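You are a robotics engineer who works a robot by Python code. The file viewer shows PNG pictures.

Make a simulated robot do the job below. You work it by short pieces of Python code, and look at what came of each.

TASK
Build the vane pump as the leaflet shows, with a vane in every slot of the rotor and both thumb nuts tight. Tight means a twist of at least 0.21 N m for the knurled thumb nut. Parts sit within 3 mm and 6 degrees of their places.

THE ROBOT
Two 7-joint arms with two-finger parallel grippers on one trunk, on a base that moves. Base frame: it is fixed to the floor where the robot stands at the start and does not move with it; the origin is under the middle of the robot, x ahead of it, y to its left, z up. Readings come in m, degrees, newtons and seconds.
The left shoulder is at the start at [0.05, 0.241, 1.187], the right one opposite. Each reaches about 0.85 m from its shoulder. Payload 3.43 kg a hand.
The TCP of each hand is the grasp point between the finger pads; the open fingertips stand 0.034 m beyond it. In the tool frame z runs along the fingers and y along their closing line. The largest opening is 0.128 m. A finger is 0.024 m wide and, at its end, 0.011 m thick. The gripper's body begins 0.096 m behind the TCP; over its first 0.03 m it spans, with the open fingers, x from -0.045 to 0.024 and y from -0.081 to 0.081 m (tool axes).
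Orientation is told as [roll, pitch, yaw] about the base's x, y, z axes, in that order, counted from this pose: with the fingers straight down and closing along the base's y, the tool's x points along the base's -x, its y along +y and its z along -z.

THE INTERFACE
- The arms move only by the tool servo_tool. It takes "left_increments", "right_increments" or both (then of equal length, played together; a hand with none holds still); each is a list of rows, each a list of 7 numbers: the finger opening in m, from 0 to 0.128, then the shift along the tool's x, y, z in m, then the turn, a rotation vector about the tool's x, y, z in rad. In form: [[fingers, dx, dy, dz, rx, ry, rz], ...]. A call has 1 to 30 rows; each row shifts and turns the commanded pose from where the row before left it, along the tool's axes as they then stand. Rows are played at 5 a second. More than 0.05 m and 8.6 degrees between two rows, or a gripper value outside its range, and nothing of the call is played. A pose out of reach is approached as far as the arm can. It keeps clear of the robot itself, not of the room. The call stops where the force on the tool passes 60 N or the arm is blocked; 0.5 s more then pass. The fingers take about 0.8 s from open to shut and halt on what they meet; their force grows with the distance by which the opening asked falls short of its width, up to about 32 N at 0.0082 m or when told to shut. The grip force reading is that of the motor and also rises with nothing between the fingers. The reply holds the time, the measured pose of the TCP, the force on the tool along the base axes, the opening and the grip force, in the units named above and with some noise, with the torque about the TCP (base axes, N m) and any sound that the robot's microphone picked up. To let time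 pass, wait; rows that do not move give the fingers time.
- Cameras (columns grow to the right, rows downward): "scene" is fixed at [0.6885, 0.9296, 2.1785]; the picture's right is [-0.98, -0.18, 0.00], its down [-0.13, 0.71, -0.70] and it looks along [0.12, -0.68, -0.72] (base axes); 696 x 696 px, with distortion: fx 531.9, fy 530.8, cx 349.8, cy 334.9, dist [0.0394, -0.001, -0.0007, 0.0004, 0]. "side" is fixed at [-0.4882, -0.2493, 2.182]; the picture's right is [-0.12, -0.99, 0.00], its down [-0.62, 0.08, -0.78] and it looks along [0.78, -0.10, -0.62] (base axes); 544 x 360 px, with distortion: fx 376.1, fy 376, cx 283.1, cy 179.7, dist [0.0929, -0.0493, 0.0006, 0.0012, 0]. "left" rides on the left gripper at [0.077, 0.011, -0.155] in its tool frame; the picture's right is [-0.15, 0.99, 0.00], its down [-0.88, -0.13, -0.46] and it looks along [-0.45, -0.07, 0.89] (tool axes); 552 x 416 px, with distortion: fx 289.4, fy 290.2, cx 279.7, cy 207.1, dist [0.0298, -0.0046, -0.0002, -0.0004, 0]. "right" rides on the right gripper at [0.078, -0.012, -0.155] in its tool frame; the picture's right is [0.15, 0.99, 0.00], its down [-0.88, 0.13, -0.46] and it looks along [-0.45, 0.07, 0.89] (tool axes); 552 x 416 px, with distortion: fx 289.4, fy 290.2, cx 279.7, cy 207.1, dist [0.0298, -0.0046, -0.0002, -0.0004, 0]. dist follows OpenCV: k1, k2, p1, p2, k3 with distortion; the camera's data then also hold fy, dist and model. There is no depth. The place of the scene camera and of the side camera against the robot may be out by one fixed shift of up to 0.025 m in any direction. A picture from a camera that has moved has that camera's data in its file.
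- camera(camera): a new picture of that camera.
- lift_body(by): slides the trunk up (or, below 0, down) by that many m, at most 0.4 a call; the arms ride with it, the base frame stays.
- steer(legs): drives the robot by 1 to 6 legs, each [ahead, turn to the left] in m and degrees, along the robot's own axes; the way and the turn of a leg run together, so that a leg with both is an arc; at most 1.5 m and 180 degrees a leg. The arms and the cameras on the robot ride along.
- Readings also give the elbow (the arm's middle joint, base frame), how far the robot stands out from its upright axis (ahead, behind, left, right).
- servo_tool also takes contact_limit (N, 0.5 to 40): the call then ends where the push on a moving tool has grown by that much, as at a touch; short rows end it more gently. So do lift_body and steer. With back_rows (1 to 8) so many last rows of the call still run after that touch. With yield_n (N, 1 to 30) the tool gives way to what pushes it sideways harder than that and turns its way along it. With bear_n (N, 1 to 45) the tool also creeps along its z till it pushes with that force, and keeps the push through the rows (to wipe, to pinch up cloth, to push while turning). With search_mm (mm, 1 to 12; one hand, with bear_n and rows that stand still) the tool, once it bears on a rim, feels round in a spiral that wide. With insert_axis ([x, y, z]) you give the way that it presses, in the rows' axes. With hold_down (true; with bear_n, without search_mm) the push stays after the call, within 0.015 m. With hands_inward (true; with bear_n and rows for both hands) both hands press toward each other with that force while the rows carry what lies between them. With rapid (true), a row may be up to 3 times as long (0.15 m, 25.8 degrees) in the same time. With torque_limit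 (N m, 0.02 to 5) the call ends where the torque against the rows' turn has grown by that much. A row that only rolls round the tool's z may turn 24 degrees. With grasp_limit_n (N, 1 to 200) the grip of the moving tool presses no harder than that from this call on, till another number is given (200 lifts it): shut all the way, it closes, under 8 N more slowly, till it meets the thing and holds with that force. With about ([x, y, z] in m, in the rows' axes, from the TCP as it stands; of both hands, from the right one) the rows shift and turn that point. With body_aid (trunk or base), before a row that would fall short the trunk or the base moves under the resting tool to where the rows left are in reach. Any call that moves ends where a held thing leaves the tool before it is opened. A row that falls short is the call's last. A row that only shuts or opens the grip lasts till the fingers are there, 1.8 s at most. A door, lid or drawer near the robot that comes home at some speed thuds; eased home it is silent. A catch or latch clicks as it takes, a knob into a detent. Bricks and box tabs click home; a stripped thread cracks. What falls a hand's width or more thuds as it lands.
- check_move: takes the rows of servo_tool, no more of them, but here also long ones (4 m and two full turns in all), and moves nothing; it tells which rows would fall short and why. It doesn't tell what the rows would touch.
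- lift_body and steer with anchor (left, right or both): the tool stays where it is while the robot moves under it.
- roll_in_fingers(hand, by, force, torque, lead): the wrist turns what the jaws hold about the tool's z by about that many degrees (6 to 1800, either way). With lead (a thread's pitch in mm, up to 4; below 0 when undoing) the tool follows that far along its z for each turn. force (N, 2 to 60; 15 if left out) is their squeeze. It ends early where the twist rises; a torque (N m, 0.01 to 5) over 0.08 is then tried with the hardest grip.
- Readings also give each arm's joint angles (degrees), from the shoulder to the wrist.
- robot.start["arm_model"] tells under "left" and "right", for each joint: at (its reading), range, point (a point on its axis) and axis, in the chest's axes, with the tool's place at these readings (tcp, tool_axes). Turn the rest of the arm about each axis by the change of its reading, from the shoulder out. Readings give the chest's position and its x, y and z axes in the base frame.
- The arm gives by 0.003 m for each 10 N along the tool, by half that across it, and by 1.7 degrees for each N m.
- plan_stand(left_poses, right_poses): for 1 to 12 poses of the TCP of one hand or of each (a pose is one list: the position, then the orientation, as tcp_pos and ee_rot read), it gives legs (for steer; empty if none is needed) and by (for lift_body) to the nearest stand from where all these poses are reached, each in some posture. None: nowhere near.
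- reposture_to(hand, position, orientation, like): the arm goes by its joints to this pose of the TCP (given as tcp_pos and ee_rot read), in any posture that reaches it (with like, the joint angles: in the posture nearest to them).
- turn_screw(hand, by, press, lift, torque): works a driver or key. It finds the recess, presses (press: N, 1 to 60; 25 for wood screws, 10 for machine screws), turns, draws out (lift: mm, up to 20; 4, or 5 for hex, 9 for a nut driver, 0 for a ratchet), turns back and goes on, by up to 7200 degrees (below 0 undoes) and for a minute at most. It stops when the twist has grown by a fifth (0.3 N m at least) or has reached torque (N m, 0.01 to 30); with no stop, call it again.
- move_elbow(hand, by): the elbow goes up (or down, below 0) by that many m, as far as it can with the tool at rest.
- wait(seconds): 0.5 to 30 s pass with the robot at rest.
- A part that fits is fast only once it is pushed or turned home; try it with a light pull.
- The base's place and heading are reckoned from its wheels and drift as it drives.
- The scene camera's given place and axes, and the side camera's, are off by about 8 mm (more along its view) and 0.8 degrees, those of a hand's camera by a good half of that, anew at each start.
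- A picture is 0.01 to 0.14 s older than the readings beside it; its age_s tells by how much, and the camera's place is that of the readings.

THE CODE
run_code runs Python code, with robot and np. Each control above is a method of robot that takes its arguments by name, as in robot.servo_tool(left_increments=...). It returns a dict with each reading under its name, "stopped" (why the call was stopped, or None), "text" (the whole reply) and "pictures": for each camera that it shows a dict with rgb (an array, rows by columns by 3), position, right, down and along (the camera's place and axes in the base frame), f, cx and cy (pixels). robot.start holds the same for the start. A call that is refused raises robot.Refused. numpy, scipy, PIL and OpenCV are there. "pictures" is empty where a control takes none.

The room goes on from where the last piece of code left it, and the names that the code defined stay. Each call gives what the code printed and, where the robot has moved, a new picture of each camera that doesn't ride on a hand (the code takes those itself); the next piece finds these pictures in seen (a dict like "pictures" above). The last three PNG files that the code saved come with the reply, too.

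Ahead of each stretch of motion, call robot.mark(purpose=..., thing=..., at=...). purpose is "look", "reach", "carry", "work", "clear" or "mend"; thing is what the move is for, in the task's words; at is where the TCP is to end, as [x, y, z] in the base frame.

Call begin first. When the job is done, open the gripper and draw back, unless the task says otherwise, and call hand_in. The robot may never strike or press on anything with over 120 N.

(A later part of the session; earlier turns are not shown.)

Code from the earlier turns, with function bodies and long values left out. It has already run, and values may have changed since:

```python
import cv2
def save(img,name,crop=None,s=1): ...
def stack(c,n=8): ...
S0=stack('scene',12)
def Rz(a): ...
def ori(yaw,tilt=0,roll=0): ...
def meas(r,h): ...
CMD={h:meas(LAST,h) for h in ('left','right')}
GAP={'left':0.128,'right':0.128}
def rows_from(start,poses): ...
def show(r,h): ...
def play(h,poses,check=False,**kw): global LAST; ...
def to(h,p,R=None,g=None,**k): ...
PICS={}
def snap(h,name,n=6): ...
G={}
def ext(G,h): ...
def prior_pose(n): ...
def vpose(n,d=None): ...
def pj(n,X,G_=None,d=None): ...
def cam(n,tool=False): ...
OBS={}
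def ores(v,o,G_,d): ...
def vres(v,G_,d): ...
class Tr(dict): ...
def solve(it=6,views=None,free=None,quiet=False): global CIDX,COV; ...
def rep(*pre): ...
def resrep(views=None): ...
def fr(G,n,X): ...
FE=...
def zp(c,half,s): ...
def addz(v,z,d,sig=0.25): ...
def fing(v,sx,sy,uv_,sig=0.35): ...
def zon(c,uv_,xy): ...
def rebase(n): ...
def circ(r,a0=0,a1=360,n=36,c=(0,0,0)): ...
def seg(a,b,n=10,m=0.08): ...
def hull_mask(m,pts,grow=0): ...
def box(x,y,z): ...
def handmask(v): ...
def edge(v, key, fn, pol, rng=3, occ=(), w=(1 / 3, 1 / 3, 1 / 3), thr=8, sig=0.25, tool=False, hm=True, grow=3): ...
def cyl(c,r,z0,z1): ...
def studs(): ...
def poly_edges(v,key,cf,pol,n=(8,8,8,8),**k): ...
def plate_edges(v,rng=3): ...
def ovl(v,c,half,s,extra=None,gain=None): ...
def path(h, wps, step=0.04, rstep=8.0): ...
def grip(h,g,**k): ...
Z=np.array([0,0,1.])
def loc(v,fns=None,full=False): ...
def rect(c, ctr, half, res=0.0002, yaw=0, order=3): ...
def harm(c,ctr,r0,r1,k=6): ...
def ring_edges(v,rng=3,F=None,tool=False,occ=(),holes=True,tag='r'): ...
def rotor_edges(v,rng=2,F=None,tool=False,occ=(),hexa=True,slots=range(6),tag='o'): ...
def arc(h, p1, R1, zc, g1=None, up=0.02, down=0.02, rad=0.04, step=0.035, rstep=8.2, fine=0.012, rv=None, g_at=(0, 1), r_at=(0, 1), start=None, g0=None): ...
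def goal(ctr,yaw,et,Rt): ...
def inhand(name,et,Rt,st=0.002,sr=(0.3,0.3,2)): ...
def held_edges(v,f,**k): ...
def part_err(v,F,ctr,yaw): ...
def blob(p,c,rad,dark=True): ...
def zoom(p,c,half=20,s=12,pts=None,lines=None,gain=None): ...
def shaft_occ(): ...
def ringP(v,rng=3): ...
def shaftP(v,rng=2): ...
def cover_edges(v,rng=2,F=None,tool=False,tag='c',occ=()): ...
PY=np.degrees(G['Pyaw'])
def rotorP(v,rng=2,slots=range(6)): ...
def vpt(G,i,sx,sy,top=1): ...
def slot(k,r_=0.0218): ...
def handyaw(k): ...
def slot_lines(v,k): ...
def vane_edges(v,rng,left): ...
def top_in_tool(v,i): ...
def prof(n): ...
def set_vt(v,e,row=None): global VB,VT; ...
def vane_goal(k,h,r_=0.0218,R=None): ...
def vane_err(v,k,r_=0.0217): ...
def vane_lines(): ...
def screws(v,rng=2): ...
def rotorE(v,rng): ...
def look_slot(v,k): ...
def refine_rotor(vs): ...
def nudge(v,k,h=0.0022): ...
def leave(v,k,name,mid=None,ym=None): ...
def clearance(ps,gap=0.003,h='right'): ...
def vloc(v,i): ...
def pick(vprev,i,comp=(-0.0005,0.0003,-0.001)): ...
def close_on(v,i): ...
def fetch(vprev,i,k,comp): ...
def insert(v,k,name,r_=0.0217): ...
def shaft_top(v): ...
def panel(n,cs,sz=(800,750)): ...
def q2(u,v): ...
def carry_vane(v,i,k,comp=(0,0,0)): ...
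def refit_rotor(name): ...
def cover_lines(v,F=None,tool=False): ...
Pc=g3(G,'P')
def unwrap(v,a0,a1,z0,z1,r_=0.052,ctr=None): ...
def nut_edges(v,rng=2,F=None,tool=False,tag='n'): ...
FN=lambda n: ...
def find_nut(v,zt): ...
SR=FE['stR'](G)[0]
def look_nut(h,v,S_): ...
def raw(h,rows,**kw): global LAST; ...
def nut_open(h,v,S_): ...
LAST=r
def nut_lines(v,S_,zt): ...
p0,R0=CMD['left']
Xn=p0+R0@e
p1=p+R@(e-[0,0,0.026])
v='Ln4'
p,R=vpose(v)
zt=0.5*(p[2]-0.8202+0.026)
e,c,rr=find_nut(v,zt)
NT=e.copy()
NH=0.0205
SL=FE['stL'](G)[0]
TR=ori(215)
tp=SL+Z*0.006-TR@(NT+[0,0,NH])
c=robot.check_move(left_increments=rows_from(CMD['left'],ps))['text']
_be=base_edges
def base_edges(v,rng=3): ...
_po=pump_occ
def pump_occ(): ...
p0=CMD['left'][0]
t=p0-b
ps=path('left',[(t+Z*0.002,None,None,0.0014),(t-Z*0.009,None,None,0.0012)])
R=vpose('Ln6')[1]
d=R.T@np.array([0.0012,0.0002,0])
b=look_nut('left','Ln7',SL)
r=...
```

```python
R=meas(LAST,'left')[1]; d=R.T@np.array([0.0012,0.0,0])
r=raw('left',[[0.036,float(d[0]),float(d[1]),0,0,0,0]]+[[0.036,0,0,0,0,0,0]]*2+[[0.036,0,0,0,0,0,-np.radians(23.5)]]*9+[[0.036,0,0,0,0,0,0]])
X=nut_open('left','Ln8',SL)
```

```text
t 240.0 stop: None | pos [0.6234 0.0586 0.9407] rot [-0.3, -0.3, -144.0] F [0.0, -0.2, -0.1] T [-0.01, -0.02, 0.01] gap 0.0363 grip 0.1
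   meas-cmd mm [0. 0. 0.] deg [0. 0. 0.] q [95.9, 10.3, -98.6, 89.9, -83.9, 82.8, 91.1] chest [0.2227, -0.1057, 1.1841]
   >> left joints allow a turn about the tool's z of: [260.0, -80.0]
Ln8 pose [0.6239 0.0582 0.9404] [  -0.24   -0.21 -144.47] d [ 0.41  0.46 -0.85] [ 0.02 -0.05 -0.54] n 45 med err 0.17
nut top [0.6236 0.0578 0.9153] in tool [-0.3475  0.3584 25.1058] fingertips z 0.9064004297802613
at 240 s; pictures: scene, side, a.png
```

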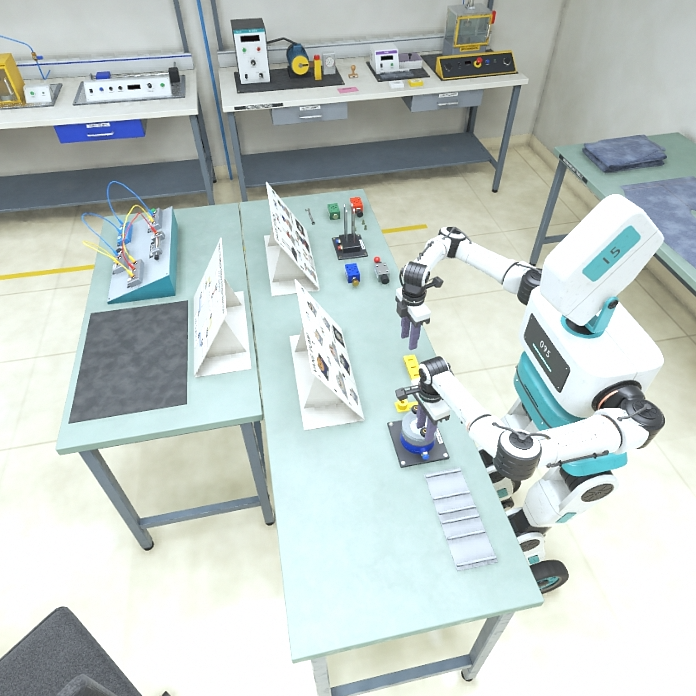

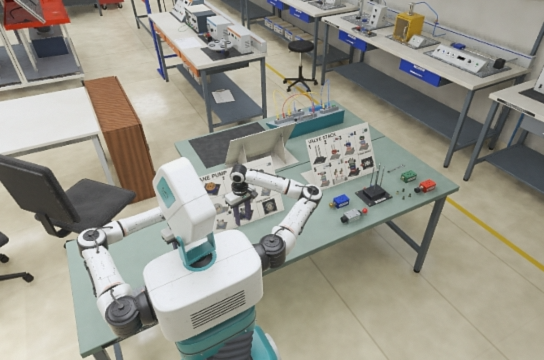

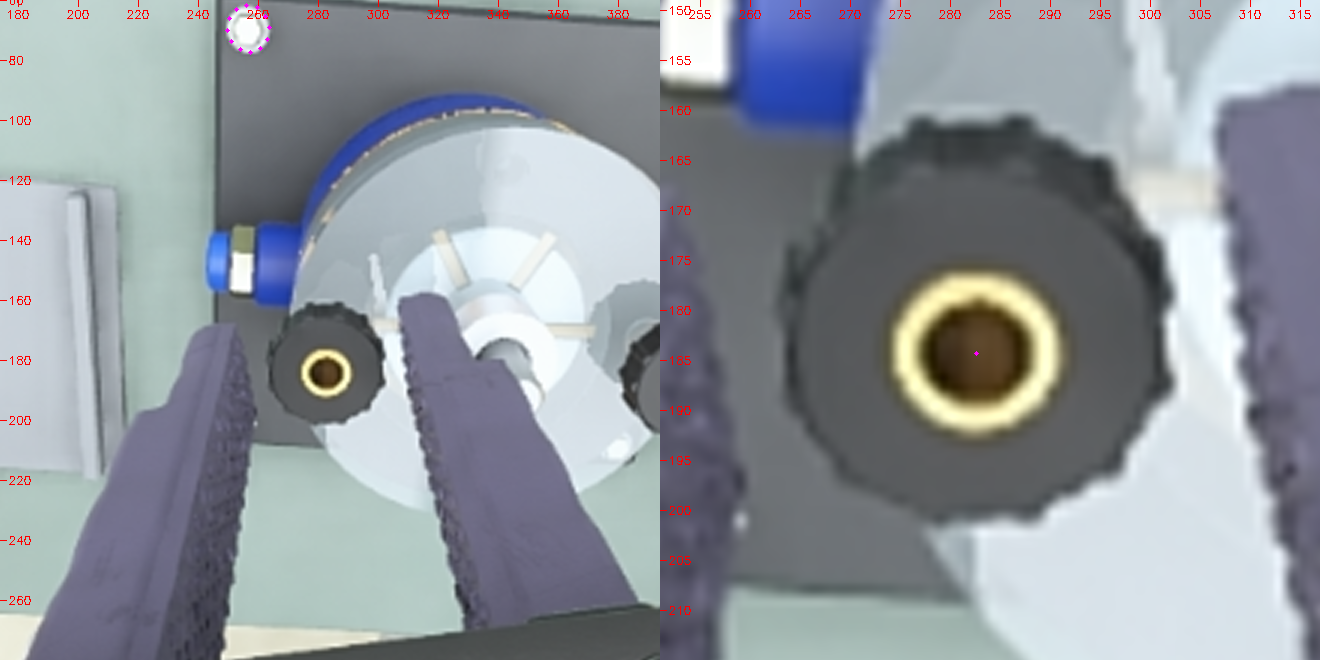

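```python
r=robot.roll_in_fingers(hand='left',by=1700,force=15,lead=0.55,torque=0.3); LAST=r; CMD['left']=meas(r,'left'); show(r,'left')
X=nut_open('left','Ln9',SL)
v='Rz2'; snap('right',v,14); loc(v,[base_edges,screws])
save(zoom(PICS[v],pj(v,Pc+Z*0.05)[0],(70,50),8,lines=nut_lines(v,SR,0.9104)+nut_lines(v,SL,0.9104)),'b.png')
```

```text
t 293.1 stop: the twist at the wrist rose to the torque asked for | pos [0.6246 0.0576 0.9394] rot [0.4, -0.9, 108.7] F [0.5, 0.8, -0.7] T [-0.02, -0.03, 0.03] gap 0.0426 grip 0.1
   meas-cmd mm [0. 0. 0.] deg [0. 0. 0.] q [87.4, 10.1, -88.7, 89.1, -92.3, 91.6, -16.0] chest [0.2226, -0.1057, 1.1841]
   >> fingers rolled: 1243.0
   >> strokes: 9
   >> stopped: the twist at the wrist rose to the torque asked for
Ln9 pose [0.624  0.0567 0.9385] [  0.46  -0.84 108.69] d [-0.25 -0.97 -0.52] [-0.    0.01 -0.05] n 41 med err 0.06
nut top [0.6235 0.0577 0.9099] in tool [-0.6836 -0.2398 28.588 ] fingertips z 0.9045072670763288
Rz2 pose [ 0.7069 -0.2022  1.0313] [ 0.02  0.   33.83] d [-0.03 -0.13 -0.14] [0.   0.01 0.06] n 89 med err 0.08
at 293 s; pictures: scene, side, a.png, b.png
```

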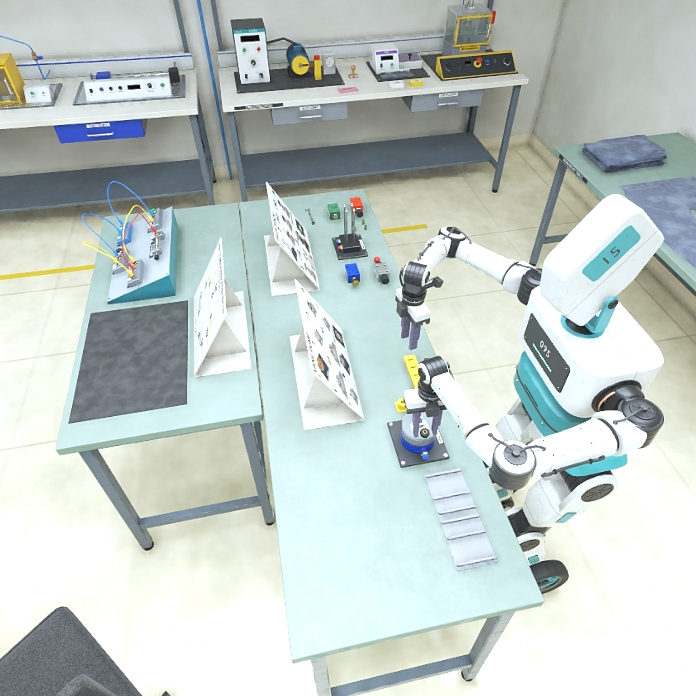

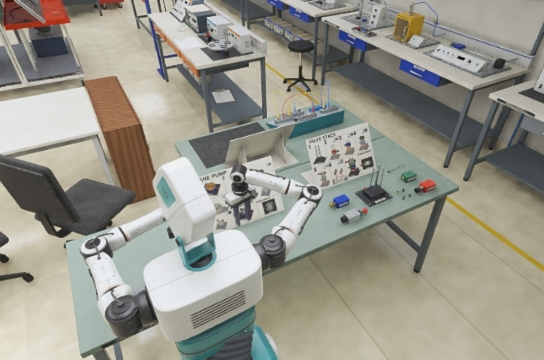

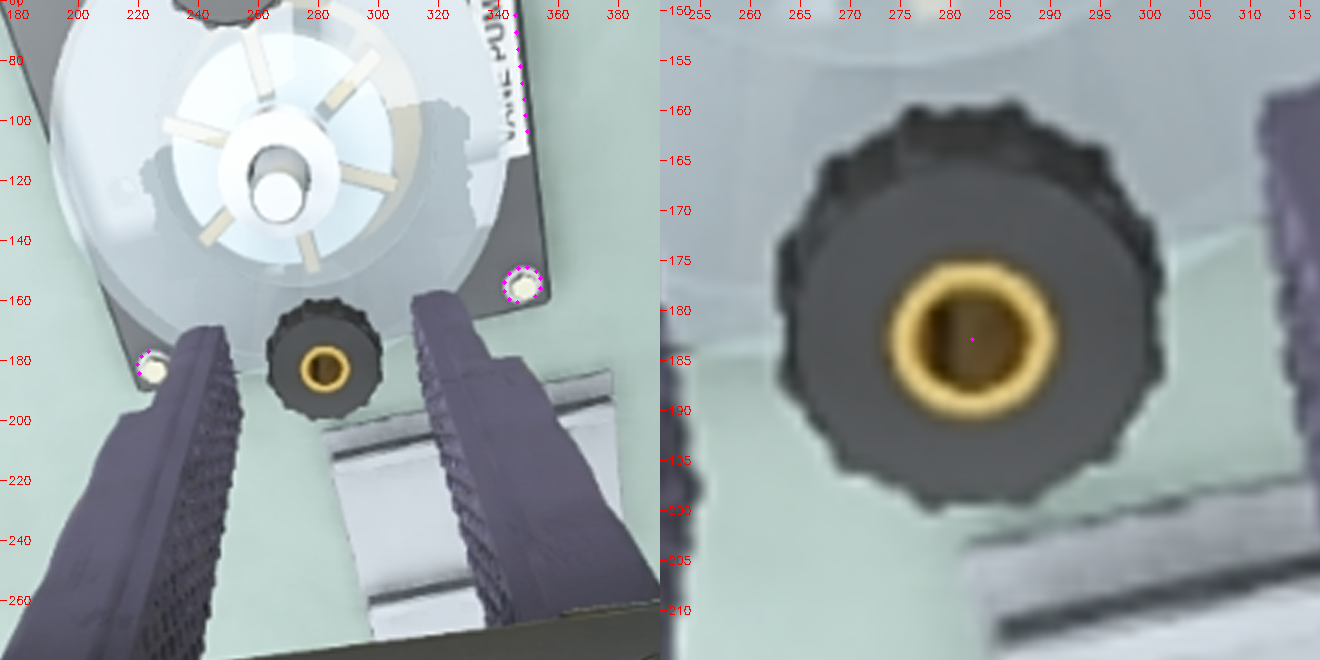

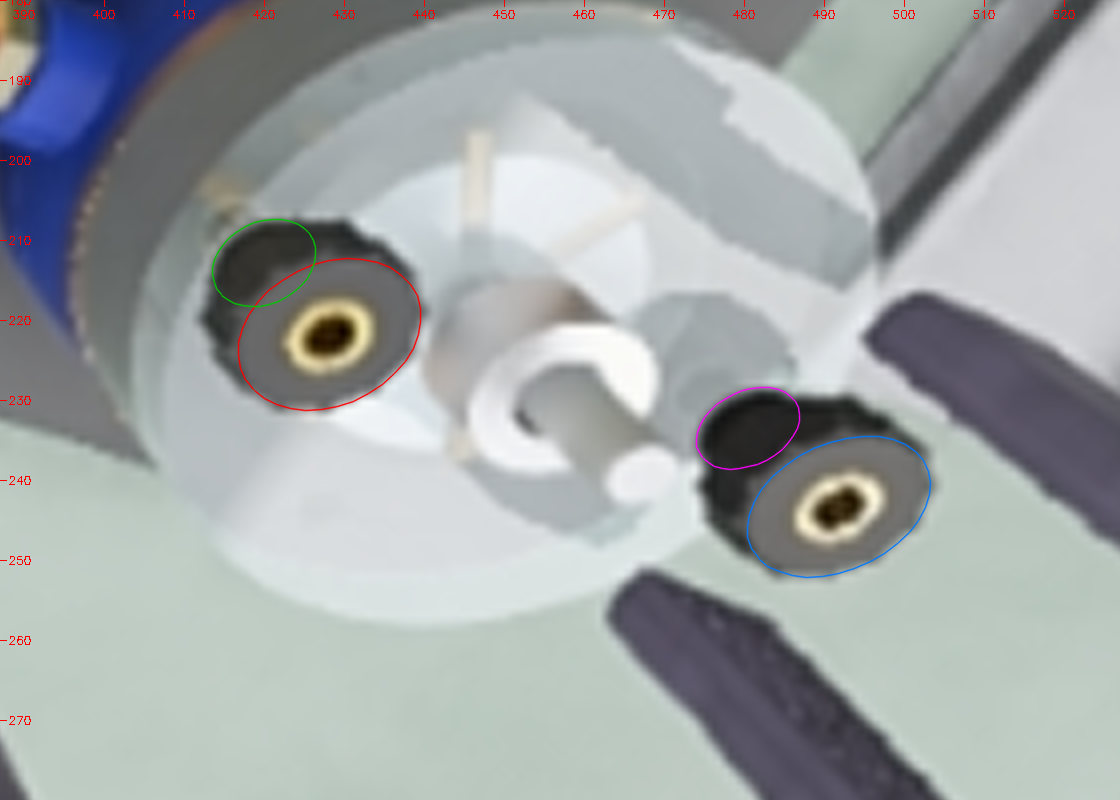

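```python
rebase('Ln9'); GAP['left']=0.043
wp=Pc+Rz(PY)@np.array([-0.07,0.2,0]); wp[2]=1.03
robot.mark(purpose='clear',thing='thumb nut',at=list(wp))
ps=arc('left',wp,ori(90),1.0,g1=0.07,up=0.03,down=0,rad=0.08,step=0.04,fine=0.012); ps+=[ps[-1]]
r=play('left',ps)
im=rect(cam('Ln9'),np.r_[Pc[:2],0.8767],0.04,0.0001,PY); im=np.clip((im.astype(float)-140)*255/115,0,255).astype(np.uint8)
for s in range(6):
    a=np.radians(30+60*s)
    for r_ in (0.013,0.029): cv2.circle(im,(int(399.5-r_*np.sin(a)/0.0001),int(399.5-r_*np.cos(a)/0.0001)),3,(255,0,0),-1)
save(im,'a.png')
S1=stack('scene',8)
save(np.hstack([S0['rgb'][170:630,255:520],S1['rgb'][170:630,255:520]]),'b.png',s=2.5)
```

```text
t 295.3 stop: None | pos [0.4998 0.1748 1.028 ] rot [0.1, 0.4, 89.7] F [-0.3, -0.3, 0.8] T [-0.02, 0.0, -0.01] gap 0.0704 grip 0.0
   meas-cmd mm [ 1.6 -0.4 -2. ] deg [-0.4  0.1 -0.3] q [93.1, 41.8, -77.6, 120.0, -80.3, 101.1, -34.5] chest [0.223, -0.1059, 1.1841]
   >> left joints allow a turn about the tool's z of: [130.0, -210.0]
at 295 s; pictures: scene, side, a.png, b.png
```

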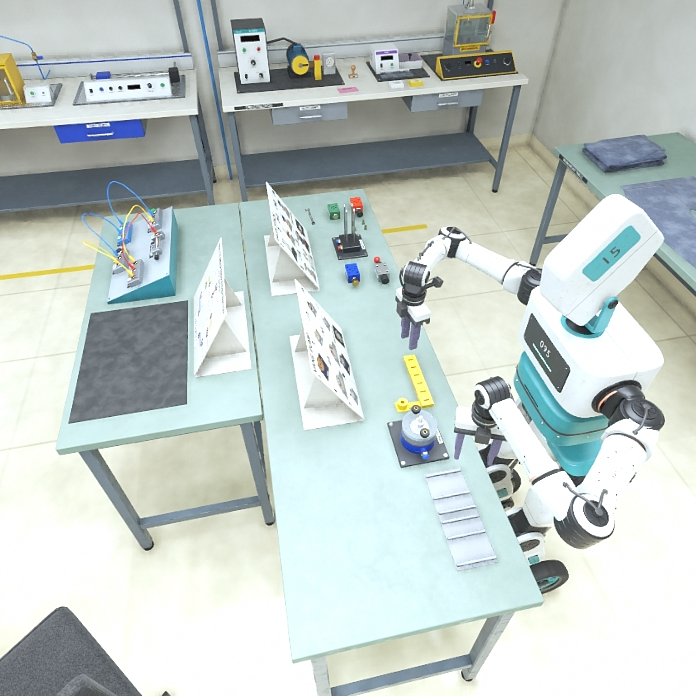

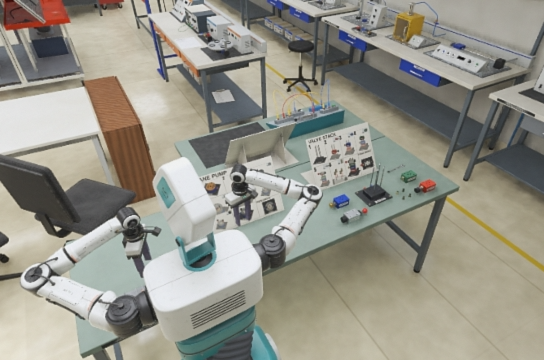

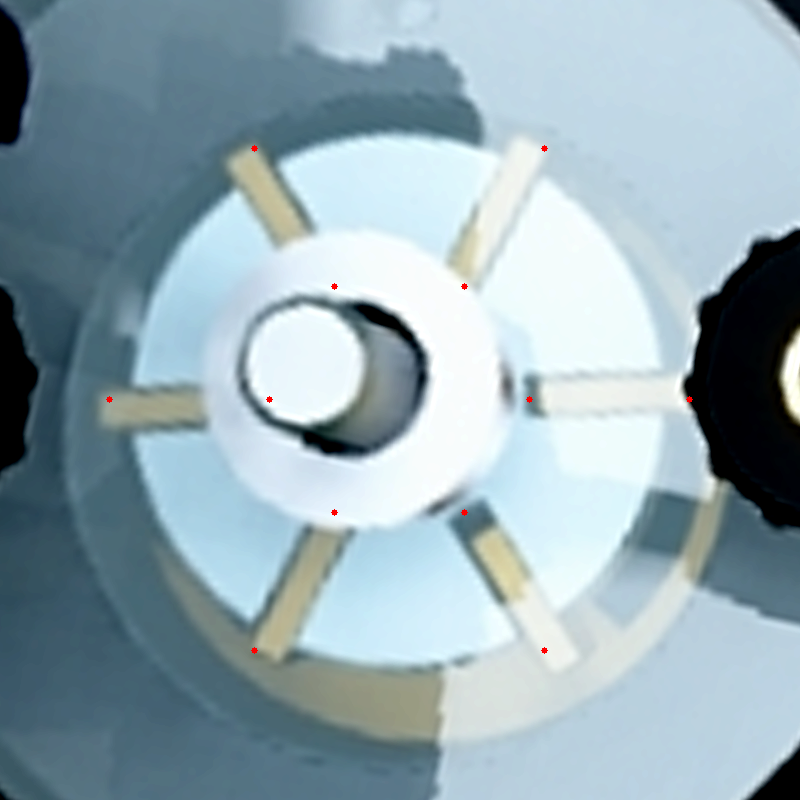

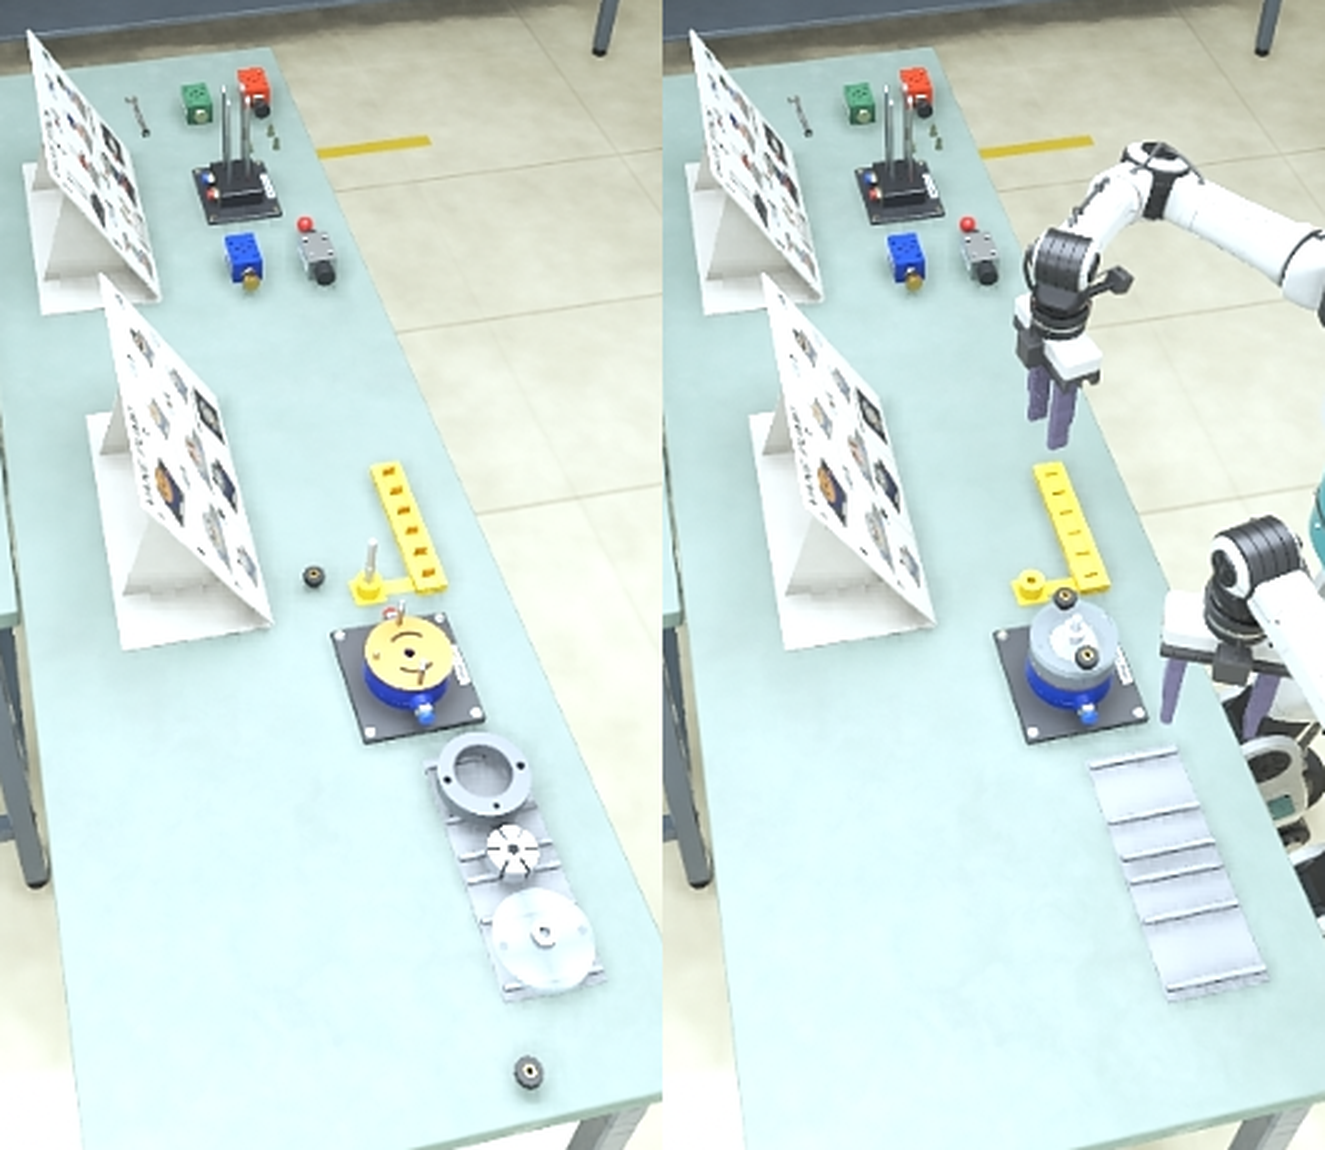

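Request:
hand_in()

```text
Handed in.
```

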